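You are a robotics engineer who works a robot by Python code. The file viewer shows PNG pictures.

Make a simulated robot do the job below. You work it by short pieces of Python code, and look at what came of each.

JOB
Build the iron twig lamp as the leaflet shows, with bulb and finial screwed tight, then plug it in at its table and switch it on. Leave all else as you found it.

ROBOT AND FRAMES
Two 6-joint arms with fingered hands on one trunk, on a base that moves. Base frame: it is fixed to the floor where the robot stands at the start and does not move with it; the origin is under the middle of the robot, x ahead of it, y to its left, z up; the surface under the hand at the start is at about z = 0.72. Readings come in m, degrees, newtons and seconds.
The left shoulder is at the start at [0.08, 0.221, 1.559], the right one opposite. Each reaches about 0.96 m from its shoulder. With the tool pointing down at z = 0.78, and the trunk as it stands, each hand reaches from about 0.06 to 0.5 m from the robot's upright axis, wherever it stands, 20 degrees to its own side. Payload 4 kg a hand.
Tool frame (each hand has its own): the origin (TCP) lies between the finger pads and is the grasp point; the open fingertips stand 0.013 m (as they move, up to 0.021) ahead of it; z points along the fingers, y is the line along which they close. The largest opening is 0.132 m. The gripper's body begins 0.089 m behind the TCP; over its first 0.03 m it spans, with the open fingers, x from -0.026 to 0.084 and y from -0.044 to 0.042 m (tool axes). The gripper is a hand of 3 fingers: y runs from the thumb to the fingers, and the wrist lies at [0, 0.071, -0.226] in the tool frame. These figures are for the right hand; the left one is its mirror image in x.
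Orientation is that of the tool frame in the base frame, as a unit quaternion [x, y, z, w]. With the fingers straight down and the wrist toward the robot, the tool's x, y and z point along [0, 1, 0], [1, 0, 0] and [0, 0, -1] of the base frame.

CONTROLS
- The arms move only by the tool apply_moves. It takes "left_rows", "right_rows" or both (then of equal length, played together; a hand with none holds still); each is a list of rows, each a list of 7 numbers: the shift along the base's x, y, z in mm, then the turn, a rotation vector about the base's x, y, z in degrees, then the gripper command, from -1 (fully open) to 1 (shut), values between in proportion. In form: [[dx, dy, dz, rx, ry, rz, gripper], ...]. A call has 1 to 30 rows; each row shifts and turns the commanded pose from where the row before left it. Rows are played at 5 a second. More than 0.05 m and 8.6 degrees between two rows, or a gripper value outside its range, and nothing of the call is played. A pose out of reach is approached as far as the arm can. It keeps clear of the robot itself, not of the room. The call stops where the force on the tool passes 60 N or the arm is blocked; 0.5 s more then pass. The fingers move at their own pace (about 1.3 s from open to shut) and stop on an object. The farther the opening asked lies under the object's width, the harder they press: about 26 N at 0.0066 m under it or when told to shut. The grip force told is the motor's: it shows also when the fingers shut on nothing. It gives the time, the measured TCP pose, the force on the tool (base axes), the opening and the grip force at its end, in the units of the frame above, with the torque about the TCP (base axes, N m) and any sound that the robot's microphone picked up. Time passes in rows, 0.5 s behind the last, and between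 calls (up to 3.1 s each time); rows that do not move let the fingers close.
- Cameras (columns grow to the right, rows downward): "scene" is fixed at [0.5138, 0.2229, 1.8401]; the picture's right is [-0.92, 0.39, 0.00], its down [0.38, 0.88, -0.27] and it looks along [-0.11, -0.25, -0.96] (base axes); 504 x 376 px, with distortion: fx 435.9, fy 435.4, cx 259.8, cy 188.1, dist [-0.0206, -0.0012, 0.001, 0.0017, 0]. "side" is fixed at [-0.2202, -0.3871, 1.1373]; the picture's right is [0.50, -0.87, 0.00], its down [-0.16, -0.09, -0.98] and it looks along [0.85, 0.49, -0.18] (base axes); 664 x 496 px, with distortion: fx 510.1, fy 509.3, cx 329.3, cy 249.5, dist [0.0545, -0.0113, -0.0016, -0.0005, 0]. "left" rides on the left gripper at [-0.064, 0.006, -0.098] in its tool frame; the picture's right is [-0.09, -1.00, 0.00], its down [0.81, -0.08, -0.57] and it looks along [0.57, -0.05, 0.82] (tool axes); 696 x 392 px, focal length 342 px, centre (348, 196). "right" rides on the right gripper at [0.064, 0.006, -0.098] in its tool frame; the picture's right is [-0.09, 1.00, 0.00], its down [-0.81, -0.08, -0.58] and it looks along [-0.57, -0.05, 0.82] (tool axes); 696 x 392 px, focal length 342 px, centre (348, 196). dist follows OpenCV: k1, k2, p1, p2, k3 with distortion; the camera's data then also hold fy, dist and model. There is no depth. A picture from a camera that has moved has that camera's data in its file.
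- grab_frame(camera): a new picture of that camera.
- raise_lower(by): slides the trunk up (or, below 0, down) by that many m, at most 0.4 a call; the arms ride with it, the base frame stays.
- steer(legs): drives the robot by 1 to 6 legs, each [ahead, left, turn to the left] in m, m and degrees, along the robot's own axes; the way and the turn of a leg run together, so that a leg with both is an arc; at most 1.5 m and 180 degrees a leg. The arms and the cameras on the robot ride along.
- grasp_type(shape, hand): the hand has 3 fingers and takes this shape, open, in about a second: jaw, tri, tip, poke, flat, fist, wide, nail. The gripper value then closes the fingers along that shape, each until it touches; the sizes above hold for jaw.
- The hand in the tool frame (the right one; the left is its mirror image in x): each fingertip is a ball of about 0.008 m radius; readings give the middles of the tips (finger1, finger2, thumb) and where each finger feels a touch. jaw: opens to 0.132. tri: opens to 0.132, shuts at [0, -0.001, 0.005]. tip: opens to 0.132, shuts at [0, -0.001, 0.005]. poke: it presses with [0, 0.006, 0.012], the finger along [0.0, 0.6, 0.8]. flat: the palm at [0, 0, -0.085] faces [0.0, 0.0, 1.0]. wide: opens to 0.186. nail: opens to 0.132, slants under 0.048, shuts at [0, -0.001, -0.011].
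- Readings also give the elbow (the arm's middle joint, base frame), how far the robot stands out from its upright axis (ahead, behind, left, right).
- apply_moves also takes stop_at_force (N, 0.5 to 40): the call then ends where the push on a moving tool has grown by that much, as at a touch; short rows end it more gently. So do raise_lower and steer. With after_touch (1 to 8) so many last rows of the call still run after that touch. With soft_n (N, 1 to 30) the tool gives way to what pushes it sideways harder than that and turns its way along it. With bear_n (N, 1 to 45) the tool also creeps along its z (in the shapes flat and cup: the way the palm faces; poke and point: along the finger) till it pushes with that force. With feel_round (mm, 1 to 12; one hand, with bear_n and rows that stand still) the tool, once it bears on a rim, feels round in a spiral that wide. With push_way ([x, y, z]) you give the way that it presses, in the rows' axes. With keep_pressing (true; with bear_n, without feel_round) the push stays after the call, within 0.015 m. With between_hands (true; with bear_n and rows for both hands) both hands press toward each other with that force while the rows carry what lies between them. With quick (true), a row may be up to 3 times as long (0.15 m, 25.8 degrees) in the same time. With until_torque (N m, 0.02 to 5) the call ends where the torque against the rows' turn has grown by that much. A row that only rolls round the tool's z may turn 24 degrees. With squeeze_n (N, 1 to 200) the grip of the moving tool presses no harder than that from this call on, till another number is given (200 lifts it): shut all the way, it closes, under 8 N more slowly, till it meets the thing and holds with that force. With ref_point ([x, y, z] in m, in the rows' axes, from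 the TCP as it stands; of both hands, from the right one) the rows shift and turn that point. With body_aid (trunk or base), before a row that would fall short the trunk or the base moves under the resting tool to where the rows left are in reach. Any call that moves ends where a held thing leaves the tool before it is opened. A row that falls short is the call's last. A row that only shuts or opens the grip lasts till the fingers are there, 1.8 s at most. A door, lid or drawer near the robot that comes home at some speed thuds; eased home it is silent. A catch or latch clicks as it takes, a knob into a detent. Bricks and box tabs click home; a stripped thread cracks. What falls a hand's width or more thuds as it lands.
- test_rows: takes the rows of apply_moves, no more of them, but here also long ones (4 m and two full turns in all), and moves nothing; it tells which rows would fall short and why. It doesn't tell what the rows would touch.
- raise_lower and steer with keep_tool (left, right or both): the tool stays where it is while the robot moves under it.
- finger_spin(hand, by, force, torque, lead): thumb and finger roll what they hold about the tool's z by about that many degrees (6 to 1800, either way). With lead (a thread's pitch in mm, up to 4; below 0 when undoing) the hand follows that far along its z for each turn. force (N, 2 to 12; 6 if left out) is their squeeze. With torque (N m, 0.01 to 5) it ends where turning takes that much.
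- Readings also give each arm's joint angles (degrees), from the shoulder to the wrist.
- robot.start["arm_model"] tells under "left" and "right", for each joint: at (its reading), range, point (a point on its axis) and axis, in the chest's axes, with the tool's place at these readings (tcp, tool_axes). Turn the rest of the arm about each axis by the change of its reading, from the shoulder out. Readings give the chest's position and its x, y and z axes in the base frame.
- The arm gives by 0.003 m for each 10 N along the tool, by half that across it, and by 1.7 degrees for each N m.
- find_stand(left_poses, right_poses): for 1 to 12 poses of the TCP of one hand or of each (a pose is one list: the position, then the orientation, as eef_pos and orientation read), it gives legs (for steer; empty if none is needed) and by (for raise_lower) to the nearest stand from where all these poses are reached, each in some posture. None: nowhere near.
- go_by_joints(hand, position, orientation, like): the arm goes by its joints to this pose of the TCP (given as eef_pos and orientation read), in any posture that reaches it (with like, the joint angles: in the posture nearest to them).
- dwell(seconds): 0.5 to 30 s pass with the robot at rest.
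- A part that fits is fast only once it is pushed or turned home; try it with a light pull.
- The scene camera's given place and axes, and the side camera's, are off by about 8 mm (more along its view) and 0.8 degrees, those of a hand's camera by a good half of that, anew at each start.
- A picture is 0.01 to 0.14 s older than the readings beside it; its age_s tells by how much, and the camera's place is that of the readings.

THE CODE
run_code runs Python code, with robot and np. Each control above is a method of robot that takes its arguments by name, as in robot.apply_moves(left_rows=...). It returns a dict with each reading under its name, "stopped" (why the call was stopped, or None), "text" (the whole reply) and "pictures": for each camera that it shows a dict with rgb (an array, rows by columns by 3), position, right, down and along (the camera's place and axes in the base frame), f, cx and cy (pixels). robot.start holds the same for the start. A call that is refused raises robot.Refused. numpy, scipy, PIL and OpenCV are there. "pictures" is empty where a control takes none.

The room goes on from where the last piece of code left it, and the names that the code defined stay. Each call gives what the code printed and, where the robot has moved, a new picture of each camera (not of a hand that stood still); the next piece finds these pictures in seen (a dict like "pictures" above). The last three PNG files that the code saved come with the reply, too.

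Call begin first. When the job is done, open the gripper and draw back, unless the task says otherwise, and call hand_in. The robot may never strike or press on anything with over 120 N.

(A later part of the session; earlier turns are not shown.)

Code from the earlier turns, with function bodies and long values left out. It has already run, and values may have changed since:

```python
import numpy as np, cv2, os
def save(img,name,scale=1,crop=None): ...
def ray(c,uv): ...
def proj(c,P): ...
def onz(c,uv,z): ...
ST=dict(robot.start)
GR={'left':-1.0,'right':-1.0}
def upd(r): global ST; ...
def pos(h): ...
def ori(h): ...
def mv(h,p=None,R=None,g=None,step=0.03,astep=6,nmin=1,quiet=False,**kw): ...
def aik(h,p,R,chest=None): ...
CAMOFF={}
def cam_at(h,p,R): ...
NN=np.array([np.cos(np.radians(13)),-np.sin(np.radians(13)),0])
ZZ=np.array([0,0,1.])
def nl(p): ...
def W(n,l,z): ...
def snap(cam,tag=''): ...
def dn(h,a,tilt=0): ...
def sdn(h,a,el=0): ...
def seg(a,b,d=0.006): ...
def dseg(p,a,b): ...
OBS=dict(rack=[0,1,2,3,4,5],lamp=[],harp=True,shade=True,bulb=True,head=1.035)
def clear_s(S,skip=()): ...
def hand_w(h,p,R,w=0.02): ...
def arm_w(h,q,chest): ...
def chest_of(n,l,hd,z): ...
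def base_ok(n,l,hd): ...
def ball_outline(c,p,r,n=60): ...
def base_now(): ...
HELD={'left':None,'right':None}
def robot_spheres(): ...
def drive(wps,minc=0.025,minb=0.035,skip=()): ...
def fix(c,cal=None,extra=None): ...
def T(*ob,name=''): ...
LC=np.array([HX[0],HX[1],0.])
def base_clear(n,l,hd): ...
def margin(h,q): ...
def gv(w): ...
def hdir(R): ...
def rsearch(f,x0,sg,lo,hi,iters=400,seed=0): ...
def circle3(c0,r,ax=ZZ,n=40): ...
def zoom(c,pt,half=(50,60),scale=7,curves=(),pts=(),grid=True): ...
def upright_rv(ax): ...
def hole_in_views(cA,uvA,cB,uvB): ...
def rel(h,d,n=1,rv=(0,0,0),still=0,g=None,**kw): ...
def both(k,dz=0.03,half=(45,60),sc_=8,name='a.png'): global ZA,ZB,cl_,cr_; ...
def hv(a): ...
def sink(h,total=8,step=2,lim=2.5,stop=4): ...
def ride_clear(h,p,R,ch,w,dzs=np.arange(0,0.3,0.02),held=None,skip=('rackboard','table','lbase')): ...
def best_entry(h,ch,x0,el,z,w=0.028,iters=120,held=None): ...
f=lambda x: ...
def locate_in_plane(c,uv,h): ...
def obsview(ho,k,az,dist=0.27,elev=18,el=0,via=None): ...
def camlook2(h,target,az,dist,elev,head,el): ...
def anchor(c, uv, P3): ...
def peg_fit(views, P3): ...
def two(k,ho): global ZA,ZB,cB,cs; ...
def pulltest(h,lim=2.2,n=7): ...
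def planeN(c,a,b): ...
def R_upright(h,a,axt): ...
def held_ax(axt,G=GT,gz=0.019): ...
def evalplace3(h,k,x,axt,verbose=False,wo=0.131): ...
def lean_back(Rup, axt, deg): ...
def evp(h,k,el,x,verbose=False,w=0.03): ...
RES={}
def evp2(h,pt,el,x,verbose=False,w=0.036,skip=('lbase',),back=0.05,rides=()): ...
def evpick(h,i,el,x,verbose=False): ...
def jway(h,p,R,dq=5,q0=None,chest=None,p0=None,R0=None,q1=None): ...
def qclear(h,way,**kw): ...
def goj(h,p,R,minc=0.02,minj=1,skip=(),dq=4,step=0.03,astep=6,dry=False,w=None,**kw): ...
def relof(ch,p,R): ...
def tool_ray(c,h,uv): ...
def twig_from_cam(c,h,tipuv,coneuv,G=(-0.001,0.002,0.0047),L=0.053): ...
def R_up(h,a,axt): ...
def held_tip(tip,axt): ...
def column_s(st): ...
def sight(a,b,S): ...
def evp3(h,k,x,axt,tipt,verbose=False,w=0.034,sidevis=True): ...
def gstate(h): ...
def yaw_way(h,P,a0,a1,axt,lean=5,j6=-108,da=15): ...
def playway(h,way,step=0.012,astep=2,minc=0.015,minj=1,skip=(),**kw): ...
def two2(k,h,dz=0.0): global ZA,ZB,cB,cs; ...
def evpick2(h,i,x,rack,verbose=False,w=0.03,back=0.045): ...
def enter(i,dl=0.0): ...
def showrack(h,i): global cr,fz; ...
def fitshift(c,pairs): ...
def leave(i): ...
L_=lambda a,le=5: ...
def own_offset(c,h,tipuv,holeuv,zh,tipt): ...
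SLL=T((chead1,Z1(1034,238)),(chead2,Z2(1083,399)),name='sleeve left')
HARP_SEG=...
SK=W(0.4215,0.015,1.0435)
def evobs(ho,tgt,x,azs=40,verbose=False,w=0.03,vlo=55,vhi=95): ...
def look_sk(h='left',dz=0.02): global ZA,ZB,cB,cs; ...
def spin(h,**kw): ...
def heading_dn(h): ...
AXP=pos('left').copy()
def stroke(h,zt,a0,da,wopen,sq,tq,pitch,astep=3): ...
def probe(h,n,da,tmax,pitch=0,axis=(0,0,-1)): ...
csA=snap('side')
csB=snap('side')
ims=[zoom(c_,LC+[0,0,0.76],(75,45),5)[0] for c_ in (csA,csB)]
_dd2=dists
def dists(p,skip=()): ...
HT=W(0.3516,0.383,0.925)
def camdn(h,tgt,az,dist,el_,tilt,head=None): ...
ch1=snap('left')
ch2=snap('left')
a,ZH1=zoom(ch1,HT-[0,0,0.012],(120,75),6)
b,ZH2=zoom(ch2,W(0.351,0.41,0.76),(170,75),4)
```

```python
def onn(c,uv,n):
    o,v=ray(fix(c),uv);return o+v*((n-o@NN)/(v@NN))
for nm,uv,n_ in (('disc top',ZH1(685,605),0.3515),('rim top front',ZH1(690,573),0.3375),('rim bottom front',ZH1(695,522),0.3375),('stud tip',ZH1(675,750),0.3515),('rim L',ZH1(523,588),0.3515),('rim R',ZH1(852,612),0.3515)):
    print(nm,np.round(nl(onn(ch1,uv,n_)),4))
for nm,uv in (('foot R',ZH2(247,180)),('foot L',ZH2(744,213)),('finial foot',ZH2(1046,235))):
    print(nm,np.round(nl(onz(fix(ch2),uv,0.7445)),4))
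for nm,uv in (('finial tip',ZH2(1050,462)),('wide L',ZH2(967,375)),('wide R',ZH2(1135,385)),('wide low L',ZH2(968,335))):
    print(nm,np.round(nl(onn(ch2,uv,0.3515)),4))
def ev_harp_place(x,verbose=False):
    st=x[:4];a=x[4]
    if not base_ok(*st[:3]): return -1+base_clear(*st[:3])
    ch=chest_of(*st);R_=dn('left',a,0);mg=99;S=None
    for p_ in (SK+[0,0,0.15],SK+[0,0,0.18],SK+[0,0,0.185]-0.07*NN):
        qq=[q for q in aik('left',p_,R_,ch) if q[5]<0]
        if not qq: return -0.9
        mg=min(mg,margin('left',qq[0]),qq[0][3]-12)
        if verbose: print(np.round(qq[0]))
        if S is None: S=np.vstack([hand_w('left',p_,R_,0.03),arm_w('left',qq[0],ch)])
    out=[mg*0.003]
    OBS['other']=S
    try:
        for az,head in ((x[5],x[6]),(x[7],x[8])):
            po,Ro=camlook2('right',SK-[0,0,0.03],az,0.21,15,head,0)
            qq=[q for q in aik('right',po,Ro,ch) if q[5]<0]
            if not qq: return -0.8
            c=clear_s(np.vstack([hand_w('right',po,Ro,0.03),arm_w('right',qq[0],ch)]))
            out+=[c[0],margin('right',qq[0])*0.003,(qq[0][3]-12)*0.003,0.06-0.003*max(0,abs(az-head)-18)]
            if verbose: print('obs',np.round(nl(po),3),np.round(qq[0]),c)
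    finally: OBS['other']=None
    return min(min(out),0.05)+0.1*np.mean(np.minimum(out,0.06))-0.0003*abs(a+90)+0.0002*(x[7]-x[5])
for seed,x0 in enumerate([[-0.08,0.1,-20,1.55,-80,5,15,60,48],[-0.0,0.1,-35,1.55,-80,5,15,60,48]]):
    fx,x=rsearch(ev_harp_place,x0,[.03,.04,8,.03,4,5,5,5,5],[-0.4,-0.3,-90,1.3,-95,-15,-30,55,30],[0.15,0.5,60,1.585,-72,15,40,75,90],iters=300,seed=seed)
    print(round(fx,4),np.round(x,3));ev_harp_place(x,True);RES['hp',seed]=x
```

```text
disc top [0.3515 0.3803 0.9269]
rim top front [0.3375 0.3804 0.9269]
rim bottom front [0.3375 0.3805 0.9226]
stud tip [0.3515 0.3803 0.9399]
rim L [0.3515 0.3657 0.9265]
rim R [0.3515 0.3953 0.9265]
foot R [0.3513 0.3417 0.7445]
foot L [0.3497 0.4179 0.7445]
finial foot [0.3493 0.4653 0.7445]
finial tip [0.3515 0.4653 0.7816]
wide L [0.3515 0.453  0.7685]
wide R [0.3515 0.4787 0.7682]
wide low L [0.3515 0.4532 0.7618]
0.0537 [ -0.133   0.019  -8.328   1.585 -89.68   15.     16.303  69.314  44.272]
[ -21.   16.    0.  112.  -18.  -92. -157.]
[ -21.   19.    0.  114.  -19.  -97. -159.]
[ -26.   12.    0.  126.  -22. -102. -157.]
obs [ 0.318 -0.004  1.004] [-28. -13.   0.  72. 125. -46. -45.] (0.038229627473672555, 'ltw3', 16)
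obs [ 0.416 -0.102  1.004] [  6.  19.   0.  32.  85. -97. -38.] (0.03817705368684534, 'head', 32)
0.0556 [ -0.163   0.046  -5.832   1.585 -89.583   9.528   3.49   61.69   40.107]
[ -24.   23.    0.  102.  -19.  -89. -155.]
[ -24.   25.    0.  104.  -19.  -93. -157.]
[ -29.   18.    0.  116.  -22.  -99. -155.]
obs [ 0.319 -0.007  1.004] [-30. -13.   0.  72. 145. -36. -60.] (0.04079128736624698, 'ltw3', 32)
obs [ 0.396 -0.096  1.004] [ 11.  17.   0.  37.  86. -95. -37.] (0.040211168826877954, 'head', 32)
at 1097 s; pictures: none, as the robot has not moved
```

```python
DC=W(0.351,0.3802,0.9247)
for st in ((-0.2,0.42,-7),(-0.2,0.48,-7)):
    for z in (1.45,1.52,1.585):
        print(st,z,[np.round(q) for q in aik('left',DC,dn('left',-88,0),chest_of(*st,z)) if q[5]<0],base_clear(*st))
playway('left',[(W(0.25,0.40,0.90),dn('left',-10,30)),(W(0.26,0.30,1.03),dn('left',-40,20))],step=0.025,astep=4,minc=0.02,minj=-2)
drive([(*base_now(),0.06)])
drive([(-0.2,0.46,-4.9,0)])
Rh=dn('left',-88,0)
GR['left']=gv(0.05)
playway('left',[(W(0.33,0.50,1.05),dn('left',-62,5)),(DC+[0,0,0.06],Rh)],step=0.025,astep=4,minc=0.015)
ch3=snap('left');cs=snap('side')
a,ZA=zoom(cs,DC,(30,40),11,curves=[proj(fix(cs),circle3(DC+[0,0,0.0022],0.0145))]);b,ZB=zoom(ch3,DC,(55,55),8,curves=[proj(fix(ch3),circle3(DC+[0,0,0.0022],0.0145))])
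save(np.hstack([a,b]),'a.png')
```

```text
(-0.2, 0.42, -7) 1.45 [array([ -27.,   12.,    0.,   94.,  -23.,  -73., -144.])] 0.08433595043866263
(-0.2, 0.42, -7) 1.52 [array([ -27.,   11.,    0.,   83.,  -25.,  -63., -139.])] 0.08433595043866263
(-0.2, 0.42, -7) 1.585 [array([ -27.,   13.,    0.,   70.,  -28.,  -52., -133.])] 0.08433595043866263
(-0.2, 0.48, -7) 1.45 [array([ -32.,   18.,    0.,   86.,  -26.,  -74., -138.])] 0.0459171678443329
(-0.2, 0.48, -7) 1.52 [array([ -32.,   17.,    0.,   75.,  -28.,  -63., -132.])] 0.0459171678443329
(-0.2, 0.48, -7) 1.585 [array([ -33.,   19.,    0.,   61.,  -32.,  -53., -125.])] 0.0459171678443329
-> [0.25 0.4  0.9 ] q [  47.  -11.    0.  104.   -8.  -46. -128.] jm 16 jump 4 | body 0.087 ('harp', 0) | fing 0.051 ('harp', 0) 
  -> [0.26 0.3  1.03] q [  36.   -8.    0.  127.    2.  -75. -153.] jm 16 jump 3 | body 0.127 ('harp', 1) | fing 0.053 ('harp', 36)
  clear 0.055 jm 16
left pos [0.3218 0.2316 1.0291] F [0.5, 0.5, -0.1] T [0.02, -0.01, 0.0] w 0.1318 gf 0.2 q [35.5, -8.1, 0.0, 127.0, 1.8, -75.5, -152.9] stopped: None
  drive [-0.2051 -0.0701 -4.9     0.06  ] base 0.224 [('0.102', 'harp', 36), ('0.299', 'green', 73), ('0.468', 'rear', 3)]
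base [-0.205 -0.07  -4.9  ] chest z 1.5435
  drive [-0.2   0.46 -4.9   0.  ] base 0.057 [('0.136', 'harp', 36), ('0.320', 'lbulb', 41), ('0.491', 'rear', 3)]
base [-0.198  0.457 -4.8  ] chest z 1.5445
  -> [0.351 0.38  0.985] q [ -32.   16.    0.   83.  -26.  -68. -138.] jm 32 jump 3 | body 0.124 ('harp', 1) | fing 0.061 ('harp', 22)
  clear 0.065 jm 18
left pos [0.4273 0.2933 0.9833] F [0.6, 0.6, -0.7] T [-0.02, 0.02, -0.04] w 0.0507 gf 0.0 q [-32.7, 14.7, 0.0, 84.9, -25.9, -68.9, -137.7] stopped: None
crop origin 145 239 scale 11
crop origin 302 72 scale 8
at 1109 s; pictures: scene, right, left, side, a.png
```

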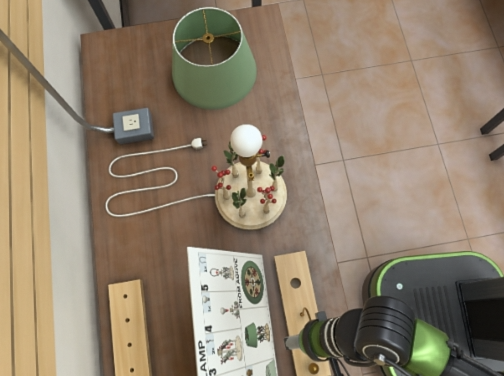

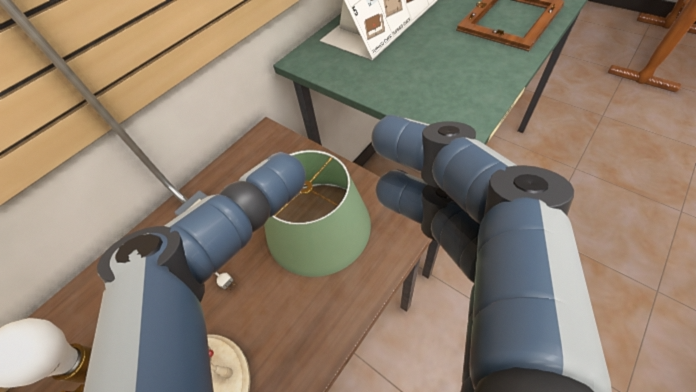

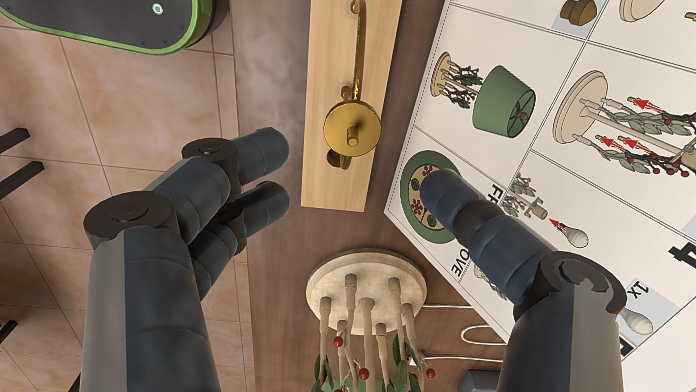

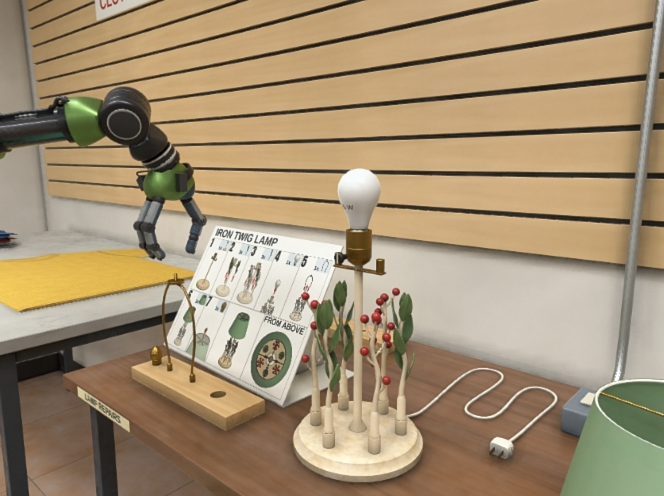

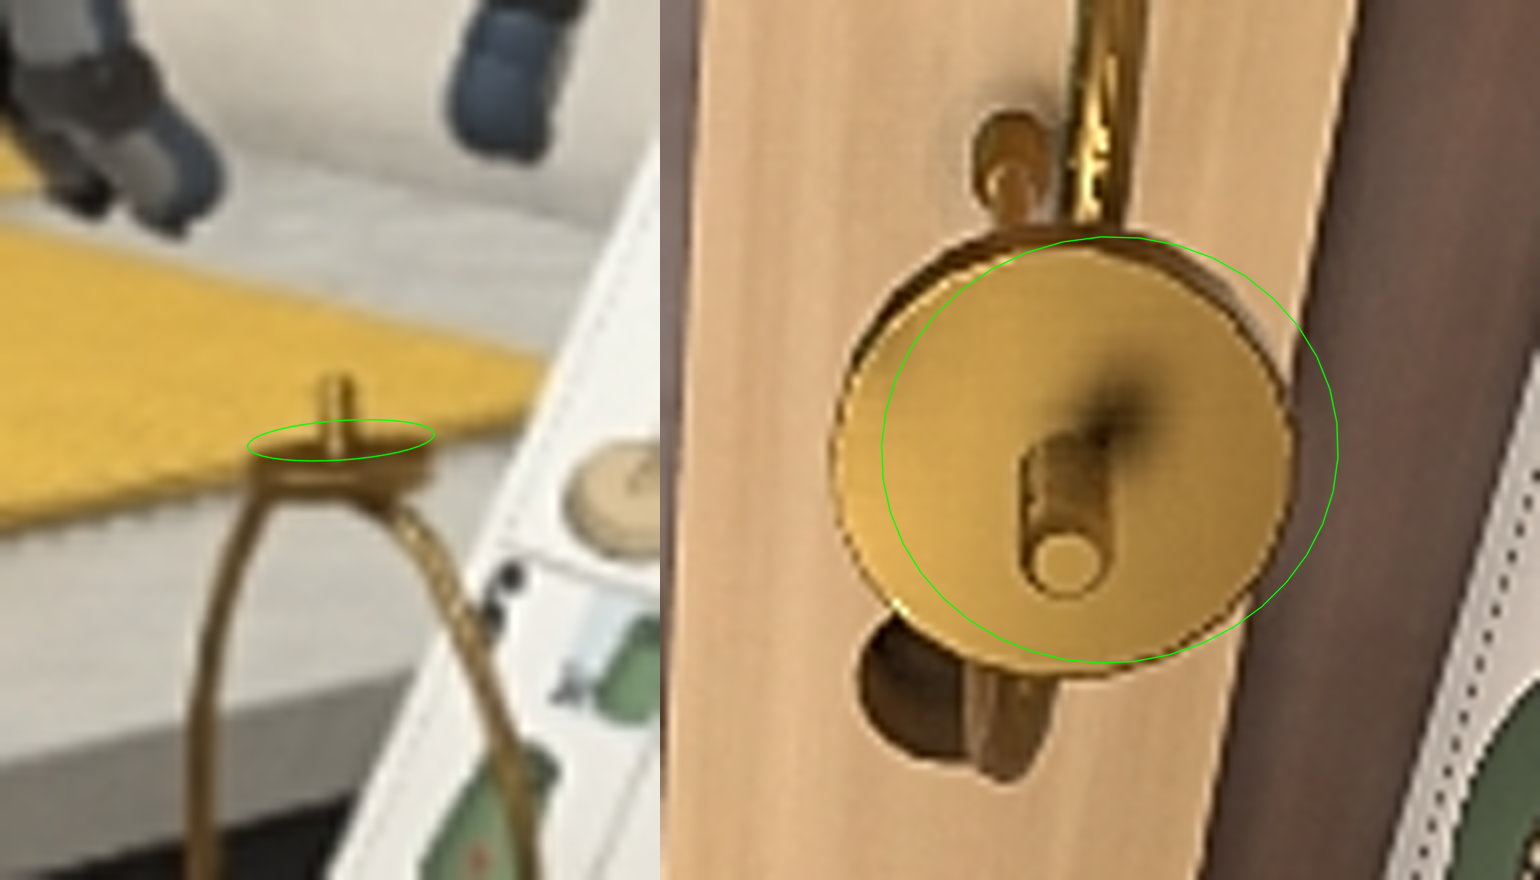

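```python
d1=T((ch1,ZH1(685,605)),(ch3,ZB(1063-660,462)),name='disc top')
d2=T((ch1,ZH1(675,750)),(ch3,ZB(1068-660,565)),name='stud tip')
d3=T((cs,ZA(338,452)),(ch3,ZB(1063-660,462)),name='disc top side')
DC=d1-[0,0,0.0022]
playway('left',[(DC+[0,0,0.0042],Rh)],step=0.006,skip=('harp',),stop_at_force=3)
r=rel('left',(0,0,0),1,g=gv(0.034),still=2)
ch4=snap('left');cs=snap('side')
ft=[pos('left')+ori('left')@np.array(f_) for f_ in ST['left_fingertips']]
a,ZA=zoom(cs,DC,(30,30),14,curves=[ball_outline(fix(cs),f_,0.008) for f_ in ft]);b,ZB=zoom(ch4,DC,(90,70),6,curves=[proj(fix(ch4),circle3(DC+[0,0,0.0022],0.0145))]+[ball_outline(fix(ch4),f_,0.008) for f_ in ft])
save(np.hstack([a,b]),'a.png')
```

```text
disc top nl [0.348  0.3801 0.9277] err mm [0.1 0.1]
stud tip nl [0.3483 0.3798 0.9405] err mm [0.6 0.6]
disc top side nl [0.3488 0.3786 0.9253] err mm [0.6 0.6]
-> [0.348 0.38  0.93 ] q [ -33.   16.    0.   74.  -28.  -60. -133.] jm 36 jump 3 | body 0.179 ('leaflet', 5) | fing 0.125 ('leaflet', 38)
  clear 0.129 jm 36
left pos [0.4243 0.2928 0.9285] F [0.1, -0.1, -0.3] T [0.01, -0.02, -0.01] w 0.0507 gf 0.0 q [-33.0, 14.8, 0.0, 75.6, -28.0, -60.8, -132.8] stopped: None
left pos [0.4244 0.2927 0.9285] F [1.0, -0.4, 0.1] T [-0.01, 0.01, 0.0] w 0.0341 gf 0.1 q [-33.0, 14.9, 0.0, 75.6, -28.0, -60.8, -132.8] stopped: None
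crop origin 144 249 scale 14
crop origin 268 114 scale 6
at 1114 s; pictures: scene, left, side, a.png
```

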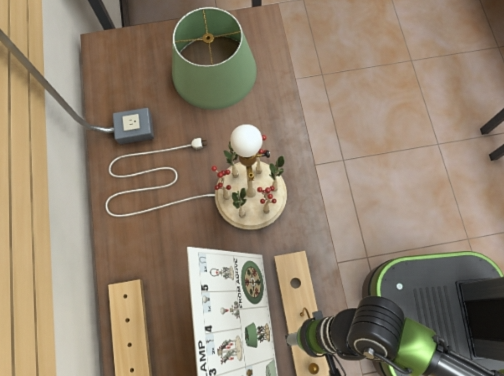

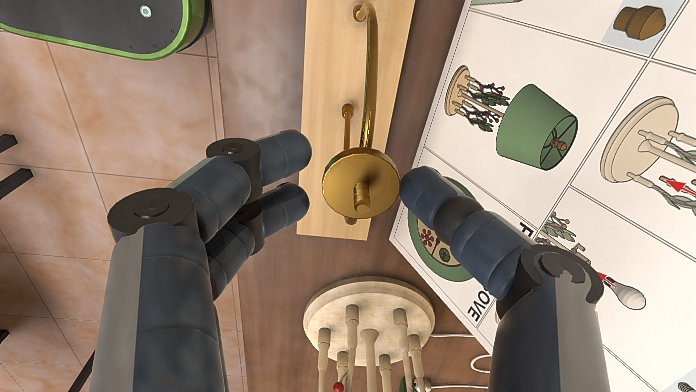

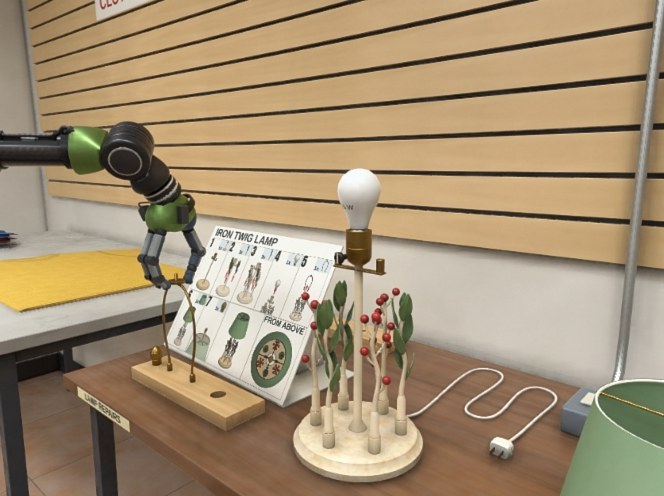

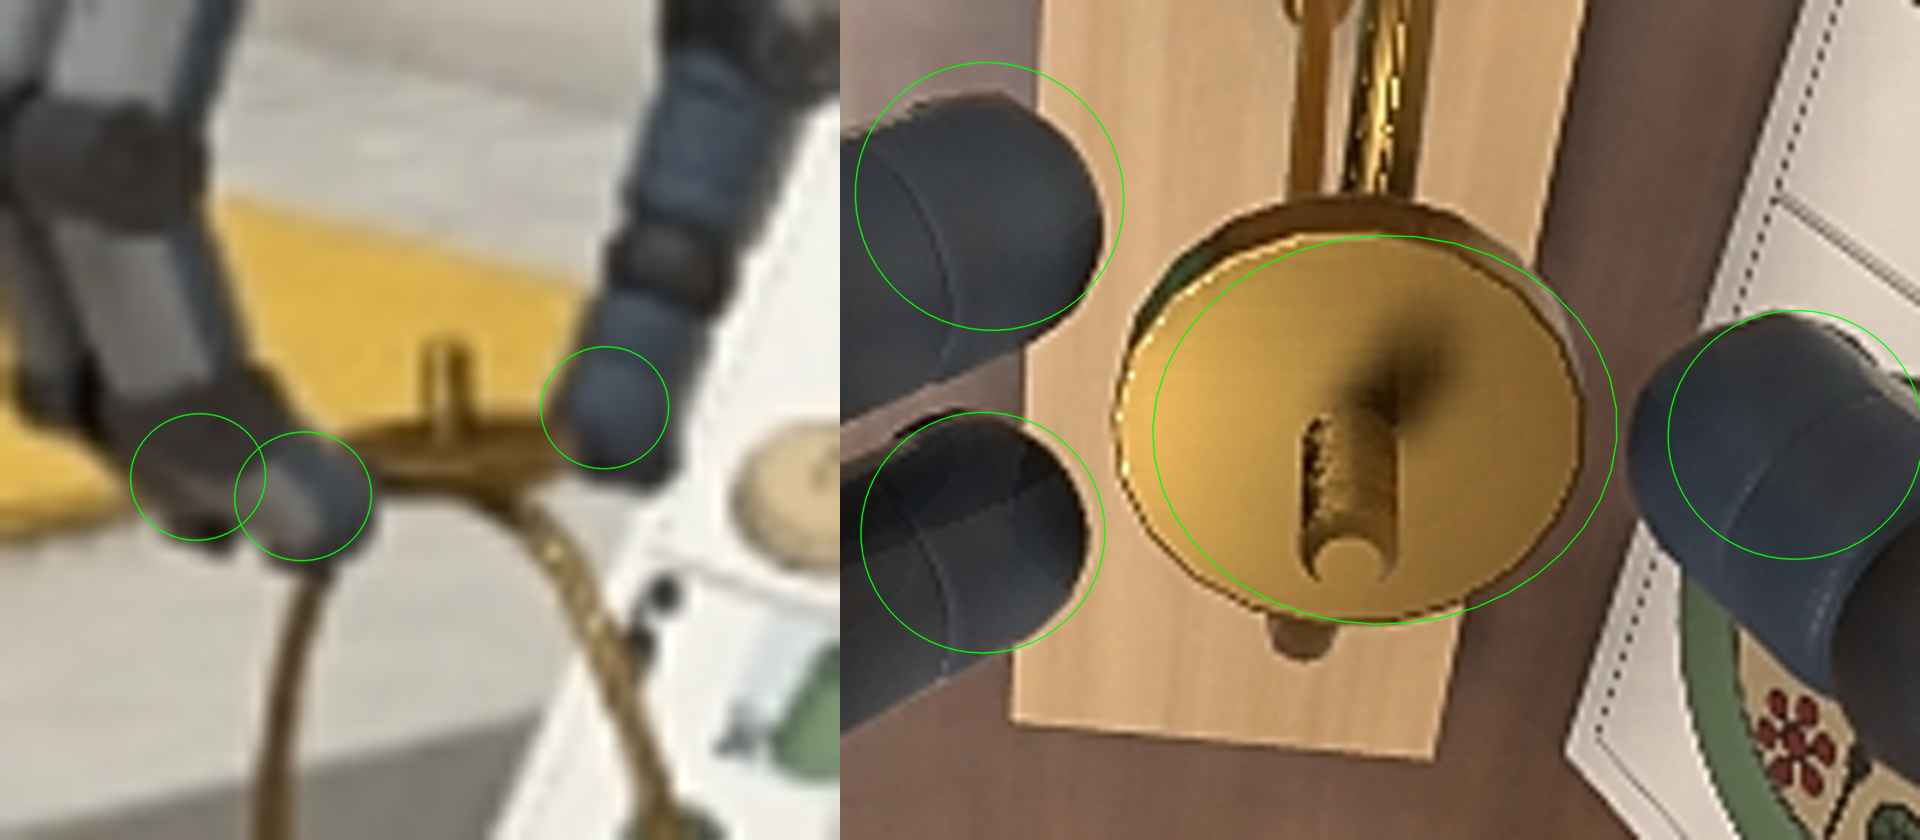

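```python
rel('left',-1.2*ori('left')[:,1]+np.array([0,0,-0.3]),1,quiet=True)
r=rel('left',(0,0,0),1,g=1,still=4,squeeze_n=10)
print(r.get('left_touch'),r['left_fingertips'],r.get('left_mean force'))
ch4=snap('left');cs=snap('side')
a,ZA=zoom(cs,DC,(30,30),14);b,ZB=zoom(ch4,DC,(90,70),6)
save(np.hstack([a,b]),'a.png')
```

```text
left pos [0.425  0.292  0.9304] F [-0.1, -0.8, 0.3] T [0.02, -0.01, 0.02] w 0.0231 gf 8.0 q [-32.9, 15.0, 0.0, 75.4, -28.0, -60.8, -132.9] stopped: None
[[-0.0092, 0.015, 0.0048], [0.0081, 0.0155, 0.0055], [0.0013, -0.0122, 0.0029]] [[-0.0124, 0.0193, 0.0052], [0.0119, 0.021, 0.0053], [-0.0008, -0.0192, 0.0048]] [0.08, -0.15, -0.14]
crop origin 144 249 scale 14
crop origin 266 110 scale 6
at 1118 s; pictures: scene, left, side, a.png
```

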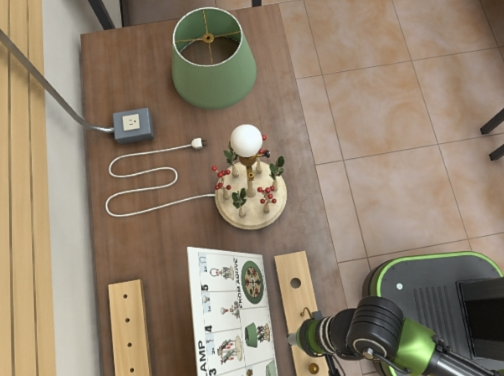

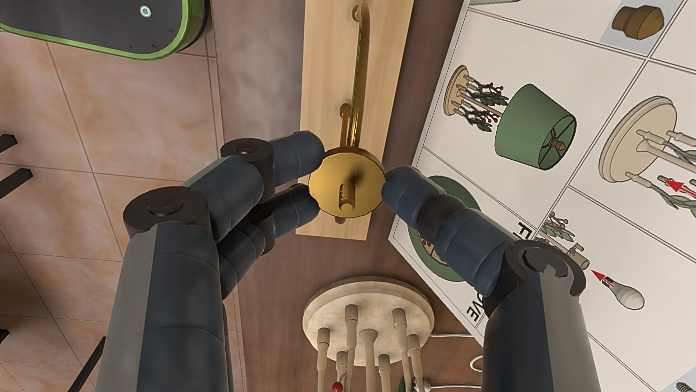

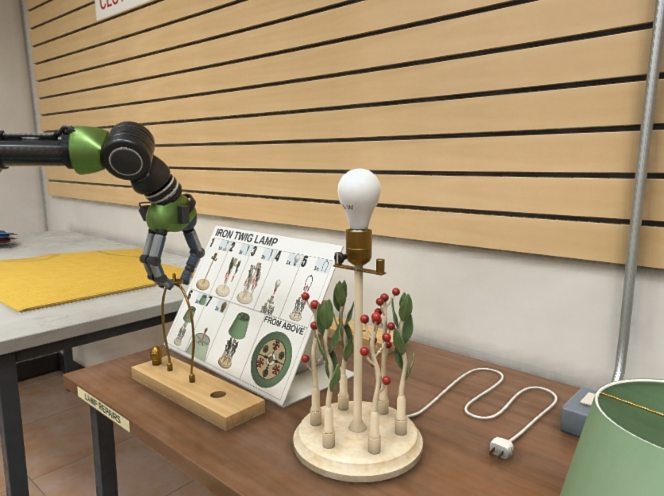

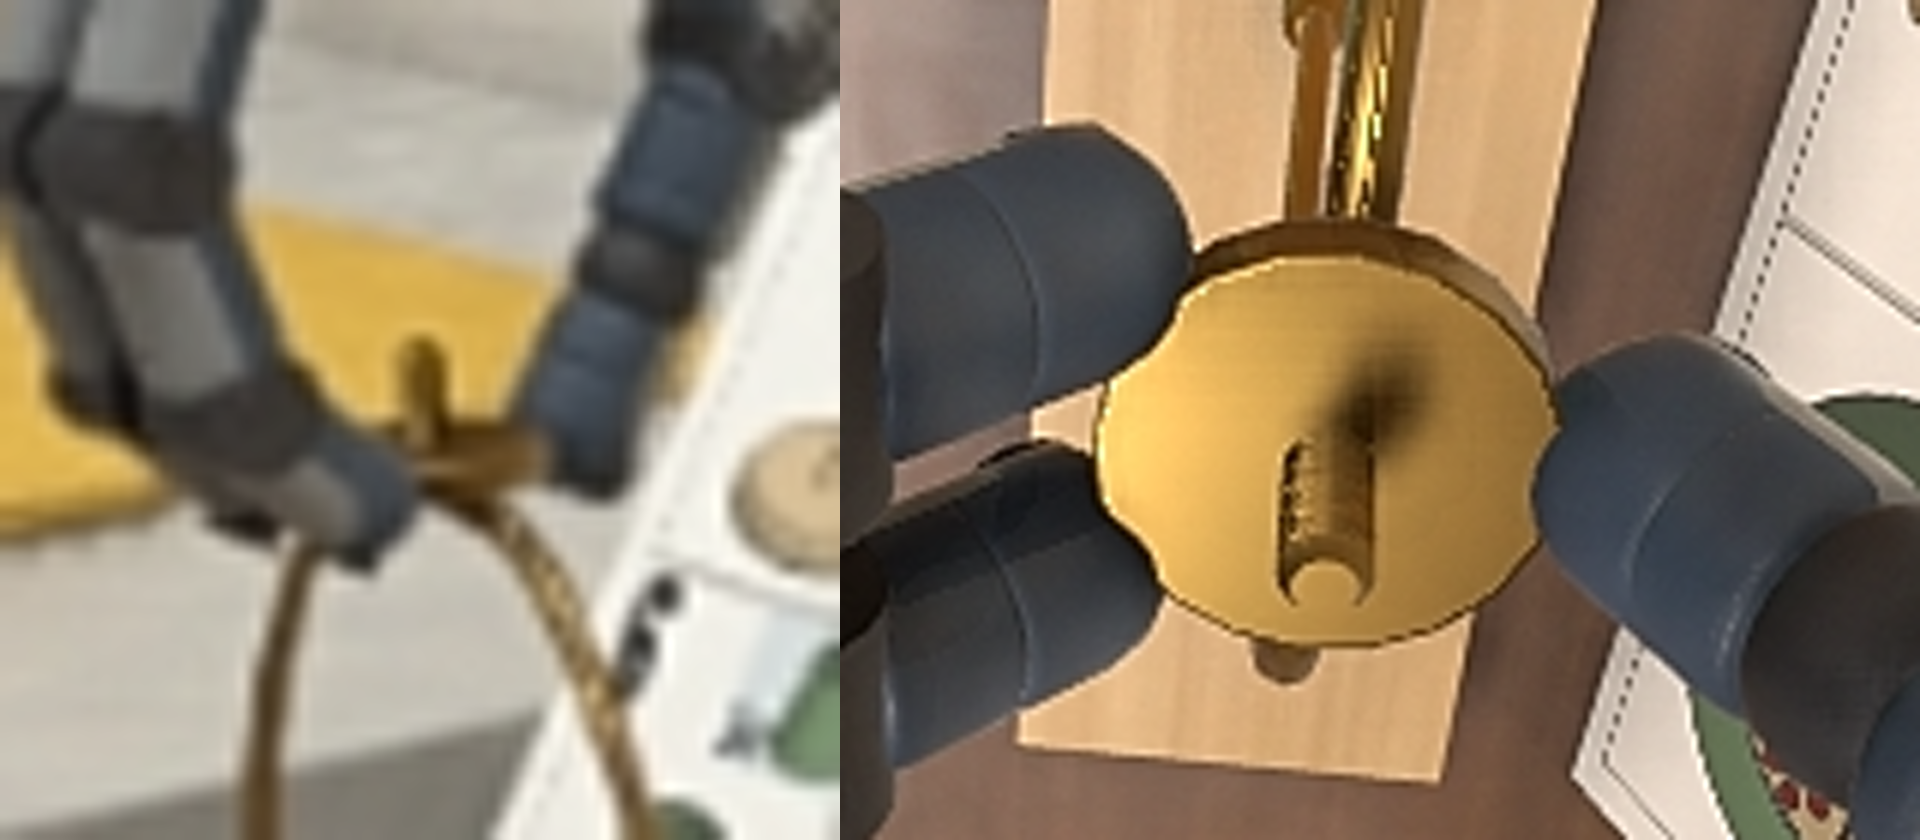

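```python
r=upd(robot.raise_lower(by=0.038,stop_at_force=5))
print(r['stopped'],r['left_width'],r['left_grasp_force'],r.get('left_touch'),r['left_contact_force'])
r=upd(robot.dwell(seconds=1.5));print(r.get('left_mean force'))
cs=snap('side');ch5=snap('left')
a,ZA=zoom(cs,W(0.35,0.38,0.86),(50,75),7);b,ZB=zoom(ch5,pos('left')-[0,0,0.05],(87,87),6)
save(np.hstack([a[:1044],b]),'a.png')
```

```text
None 0.0224 10.6 [[-0.0093, 0.0155, 0.0049], [0.0083, 0.0156, 0.0049], [0.0018, -0.0118, 0.0031]] [0.2, -0.4, -0.7]
[-0.15, -0.12, -0.79]
crop origin 127 239 scale 7
crop origin 269 45 scale 6
at 1122 s; pictures: scene, right, left, side, a.png
```

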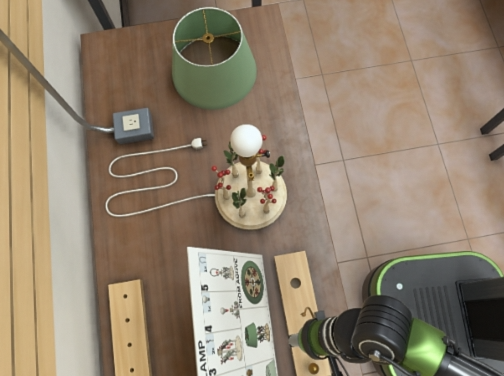

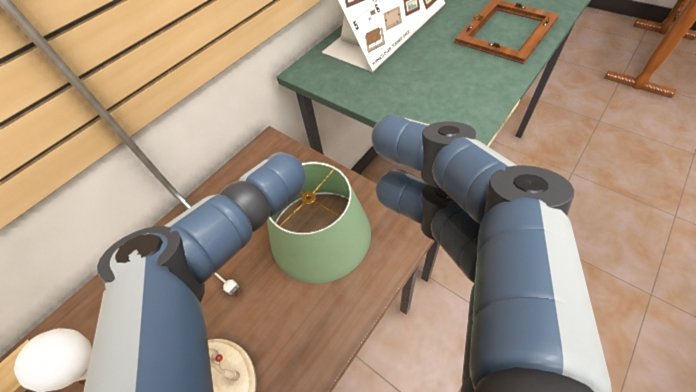

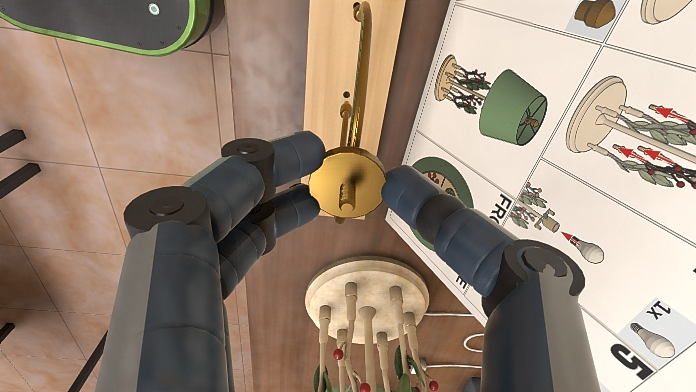

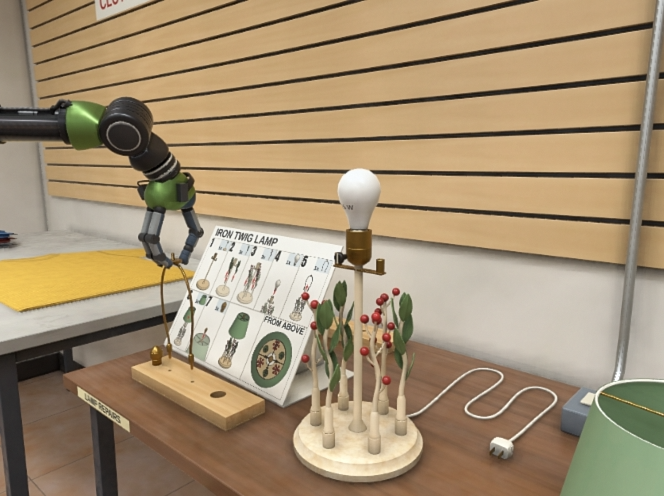

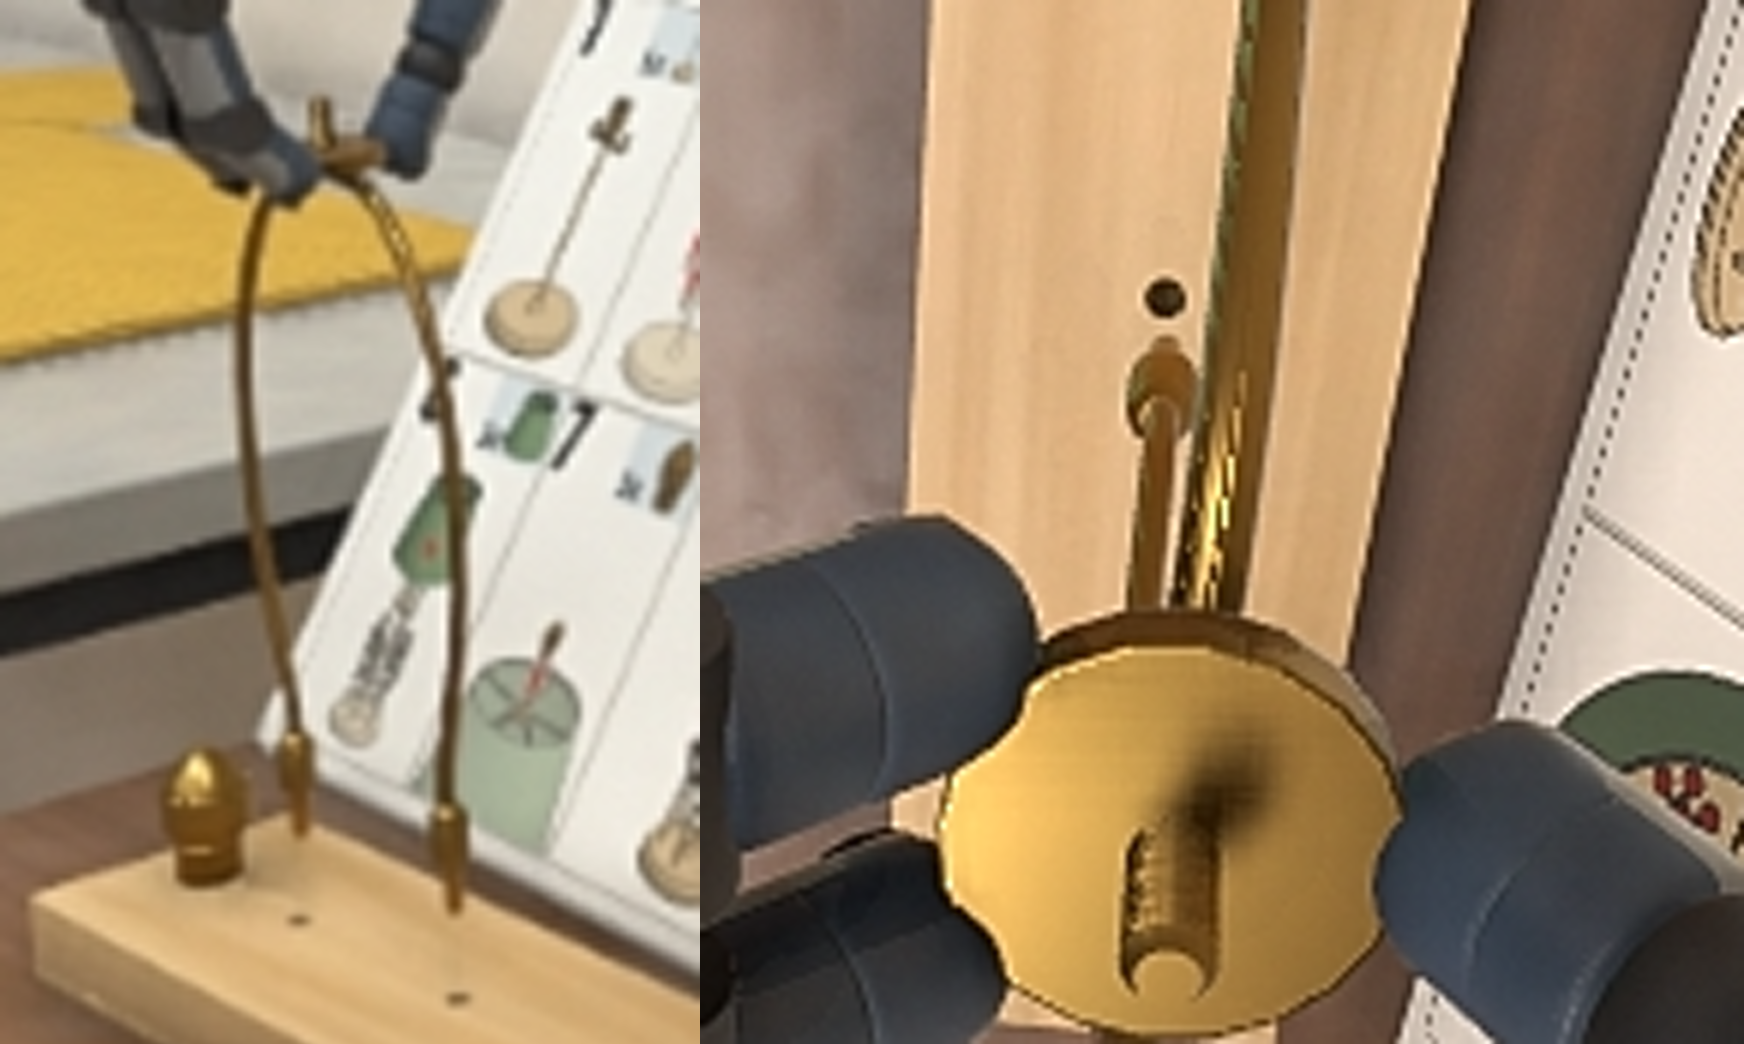

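```python
OBS['harp']=False
R=ori('left');P=pos('left')
pts=np.vstack([seg(a,b,0.01) for a,b in HARP_SEG[:6]]+[seg(W(.351,.344,.731),W(.351,.344,.745),0.007),seg(W(.351,.421,.731),W(.351,.421,.745),0.007)])
pts=pts-W(.351,.3825,.9247)
HELD['left']=np.c_[(pts@R)+[0,0.001,0.005],np.full(len(pts),0.004)]
playway('left',[(W(0.33,0.39,1.05),Rh),(W(0.285,0.425,1.225),Rh)],step=0.012,minc=0.01)
gstate('left')
drive([(-0.15,0.047,-4.8,0)],minc=0.02)
gstate('left');print(nl(pos('left')))
```

```text
-> [0.33 0.39 1.05] q [ -33.   12.    0.   93.  -25.  -74. -140.] jm 32 jump 3 | body 0.205 ('leaflet', 5) | fing 0.158 ('leaflet', 41) | held 0.033 ('partsboard', 50)
  -> [0.285 0.425 1.225] q [ -33.   15.    0.  121.  -25. -102. -153.] jm 13 jump 2 | body 0.272 ('leaflet', 5) | fing 0.216 ('leaflet', 41) | held 0.116 ('partsboard', 50)
  clear 0.033 jm 13
left pos [0.3744 0.3513 1.2252] F [-0.5, 0.2, -1.0] T [0.02, -0.02, 0.0] w 0.0223 gf 9.7 q [-33.2, 15.0, 0.0, 121.3, -25.0, -102.4, -152.8] stopped: None
left 0.0223 9.7 [[-0.0086, 0.014, 0.0053], [0.0082, 0.0148, 0.005], [0.0008, -0.0113, 0.0046]]
  drive [-0.15   0.047 -4.8    0.   ] base 0.067 [('0.042', 'head', 139), ('0.354', 'lbulb', 41), ('0.513', 'lbulb', 3)]
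base [-0.152  0.041 -4.5  ] chest z 1.5822
left 0.0224 9.4 [[-0.0089, 0.015, 0.0049], [0.0087, 0.0158, 0.0047], [0.0005, -0.0122, 0.0034]]
[0.3314 0.0139 1.2237]
at 1131 s; pictures: scene, right, left, side
```

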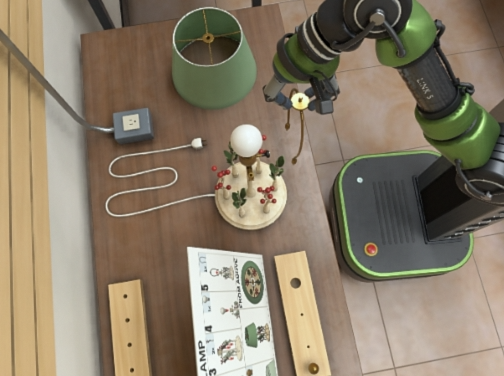

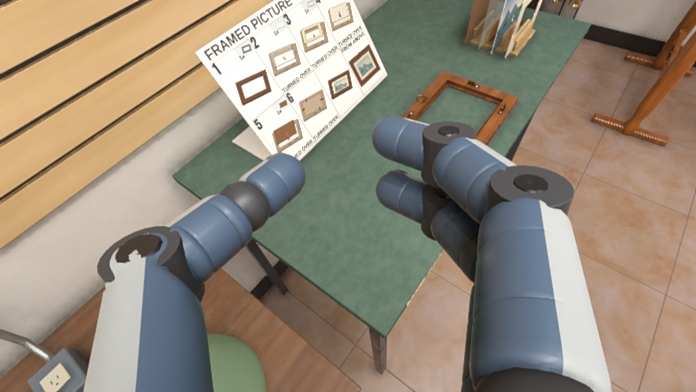

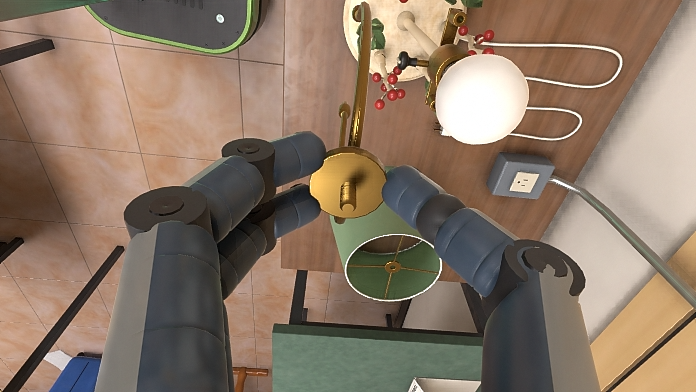

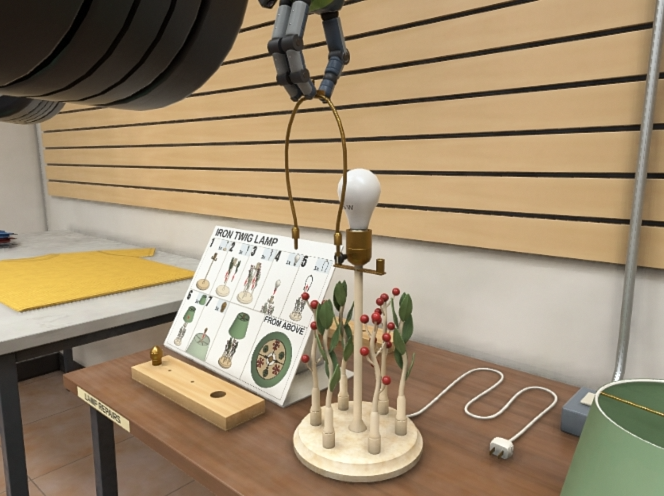

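```python
Rh=ori('left')
playway('left',[(W(0.4205,0.0148,1.2185),Rh)],step=0.005,minc=0.003,skip=('head',),stop_at_force=3)
SLC=W(0.421,0.0145,1.009)
OTH=robot_spheres()[0]
fx,x=rsearch(lambda x:evobs('right',SLC,x,azs=90,vlo=70,vhi=110),[3,0.2,15,5,0],[3,.02,3,8,4],[-5,0.17,8,-30,-20],[8,0.3,25,30,25],iters=200)
print(round(fx,4),np.round(x,3));evobs('right',SLC,x,verbose=True);XO1=x
goj('right',*camlook2('right',SLC,*x),dry=True)
```

```text
-> [0.42  0.015 1.218] q [ -26.   24.    0.  106.  -21.  -94. -155.] jm 15 jump 3 | body 0.170 ('lbulb', 1) | fing 0.076 ('lbulb', 32) | held 0.011 ('lbulb', 31)
  clear 0.011 jm 15
left pos [ 0.4125 -0.0827  1.2191] F [0.9, -0.3, -0.5] T [-0.02, 0.03, 0.02] w 0.0234 gf 9.9 q [-26.7, 23.3, 0.0, 107.1, -20.9, -94.8, -155.0] stopped: None
0.0582 [ 0.737  0.213 18.608 18.346 -1.194]
[0.312 0.049 1.015] [-29. -13.   0.  75. 126. -44. -45.] (0.04016342676593048, 'ltw3', 16) [467.  97.] sight 0.062
  -> [ 0.424 -0.064  1.14 ] q [ -6.  -9.   0.  88. 109. -54. -18.] jm 18 jump 2 | body 0.078 ('other', 1) | fing -0.008 ('other', 33) 
  -> [ 0.399 -0.024  1.106] q [-12. -10.   0.  84. 114. -51. -26.] jm 17 jump 2 | body 0.081 ('lbulb', 1) | fing -0.009 ('lbulb', 32) 
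  -> [0.312 0.049 1.015] q [-29. -13.   0.  75. 126. -44. -45.] jm 14 jump 2 | body 0.106 ('ltw3', 0) | fing 0.030 ('head', 16)
  clear -0.005 jm 14
at 1135 s; pictures: scene, left, side
```

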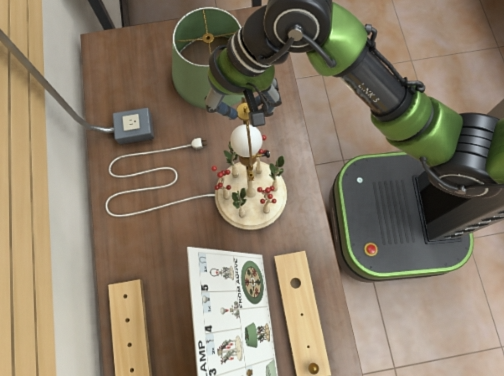

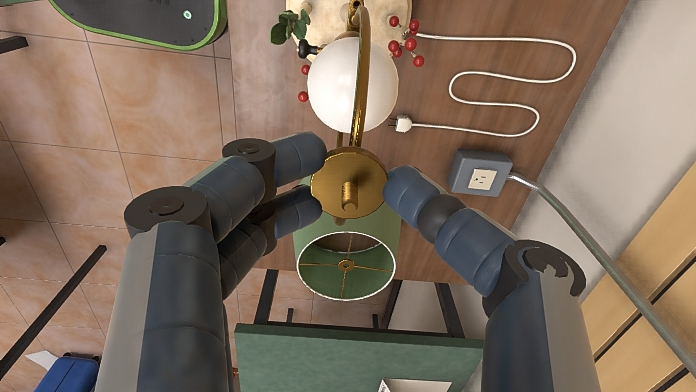

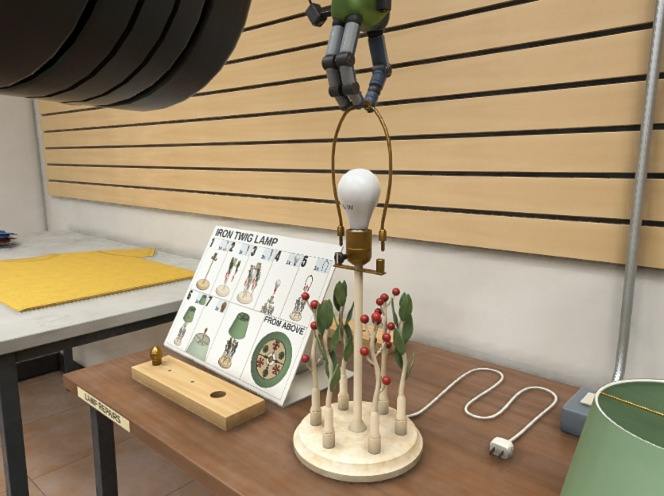

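```python
fx,x=rsearch(lambda x:evobs('right',SLC,x,azs=0,vlo=70,vhi=110),[62,0.21,15,42,0],[3,.02,3,8,4],[58,0.17,8,0,-20],[70,0.3,25,90,25],iters=200)
print(round(fx,4),np.round(x,3));evobs('right',SLC,x,verbose=True);XO2=x
O1=camlook2('right',SLC,*XO1);O2=camlook2('right',SLC,*XO2)
playway('right',[(W(0.30,-0.40,1.22),sdn('right',-10,10)),(W(0.33,-0.20,1.06),sdn('right',25,3)),O2],step=0.03,astep=5,minc=0.025)
cO2=snap('right')
playway('right',[(W(0.30,-0.09,1.02),sdn('right',28,0)),O1],step=0.02,astep=4,minc=0.025)
cO1=snap('right');cs=snap('side');cL=snap('left')
a,Z1=zoom(cO1,SLC+[0,0,0.008],(95,40),8);b,Z2=zoom(cO2,SLC+[0,0,0.008],(95,45),8)
save(np.vstack([a,b]),'a.png')
a,Z3=zoom(cs,SLC+[0,0,0.008],(35,22),16);b,Z4=zoom(cL,SLL,(22,22),16)
save(np.hstack([a,b]),'b.png')
```

```text
0.0542 [67.546  0.221 13.673 47.039  0.401]
[ 0.401 -0.109  0.997] [  15.   23.    0.   25.   78. -102.  -42.] (0.04271619684439298, 'ltw4', 32) [227.  77.] sight 0.039
  -> [ 0.401 -0.109  0.997] q [  15.   23.    0.   25.   78. -102.  -42.] jm 12 jump 12 | body 0.085 ('shade', 11) | fing 0.043 ('ltw4', 36)
  clear 0.047 jm 12
right pos [ 0.3658 -0.1946  0.996 ] F [-0.2, -0.3, 0.0] T [-0.02, 0.02, 0.0] w 0.0269 gf 0.1 q [14.7, 21.4, 0.0, 28.8, 79.0, -102.5, -41.4] stopped: None
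-> [ 0.3  -0.09  1.02] q [ 14. -13.   0.  77.  92. -87. -27.] jm 14 jump 10 | body 0.102 ('shade', 11) | fing 0.044 ('ltw4', 32) 
  -> [0.312 0.049 1.015] q [-29. -13.   0.  75. 126. -44. -46.] jm 11 jump 4 | body 0.110 ('ltw3', 0) | fing 0.040 ('ltw3', 16)
  clear 0.044 jm 11
right pos [ 0.3157 -0.0216  1.0169] F [0.7, -0.3, -0.6] T [0.03, 0.02, 0.0] w 0.0269 gf 0.0 q [-29.1, -14.1, 0.0, 75.8, 125.7, -43.7, -45.1] stopped: None
crop origin 362 42 scale 8
crop origin 126 15 scale 8
crop origin 323 225 scale 16
crop origin 332 0 scale 16
at 1145 s; pictures: scene, right, side, a.png, b.png
```

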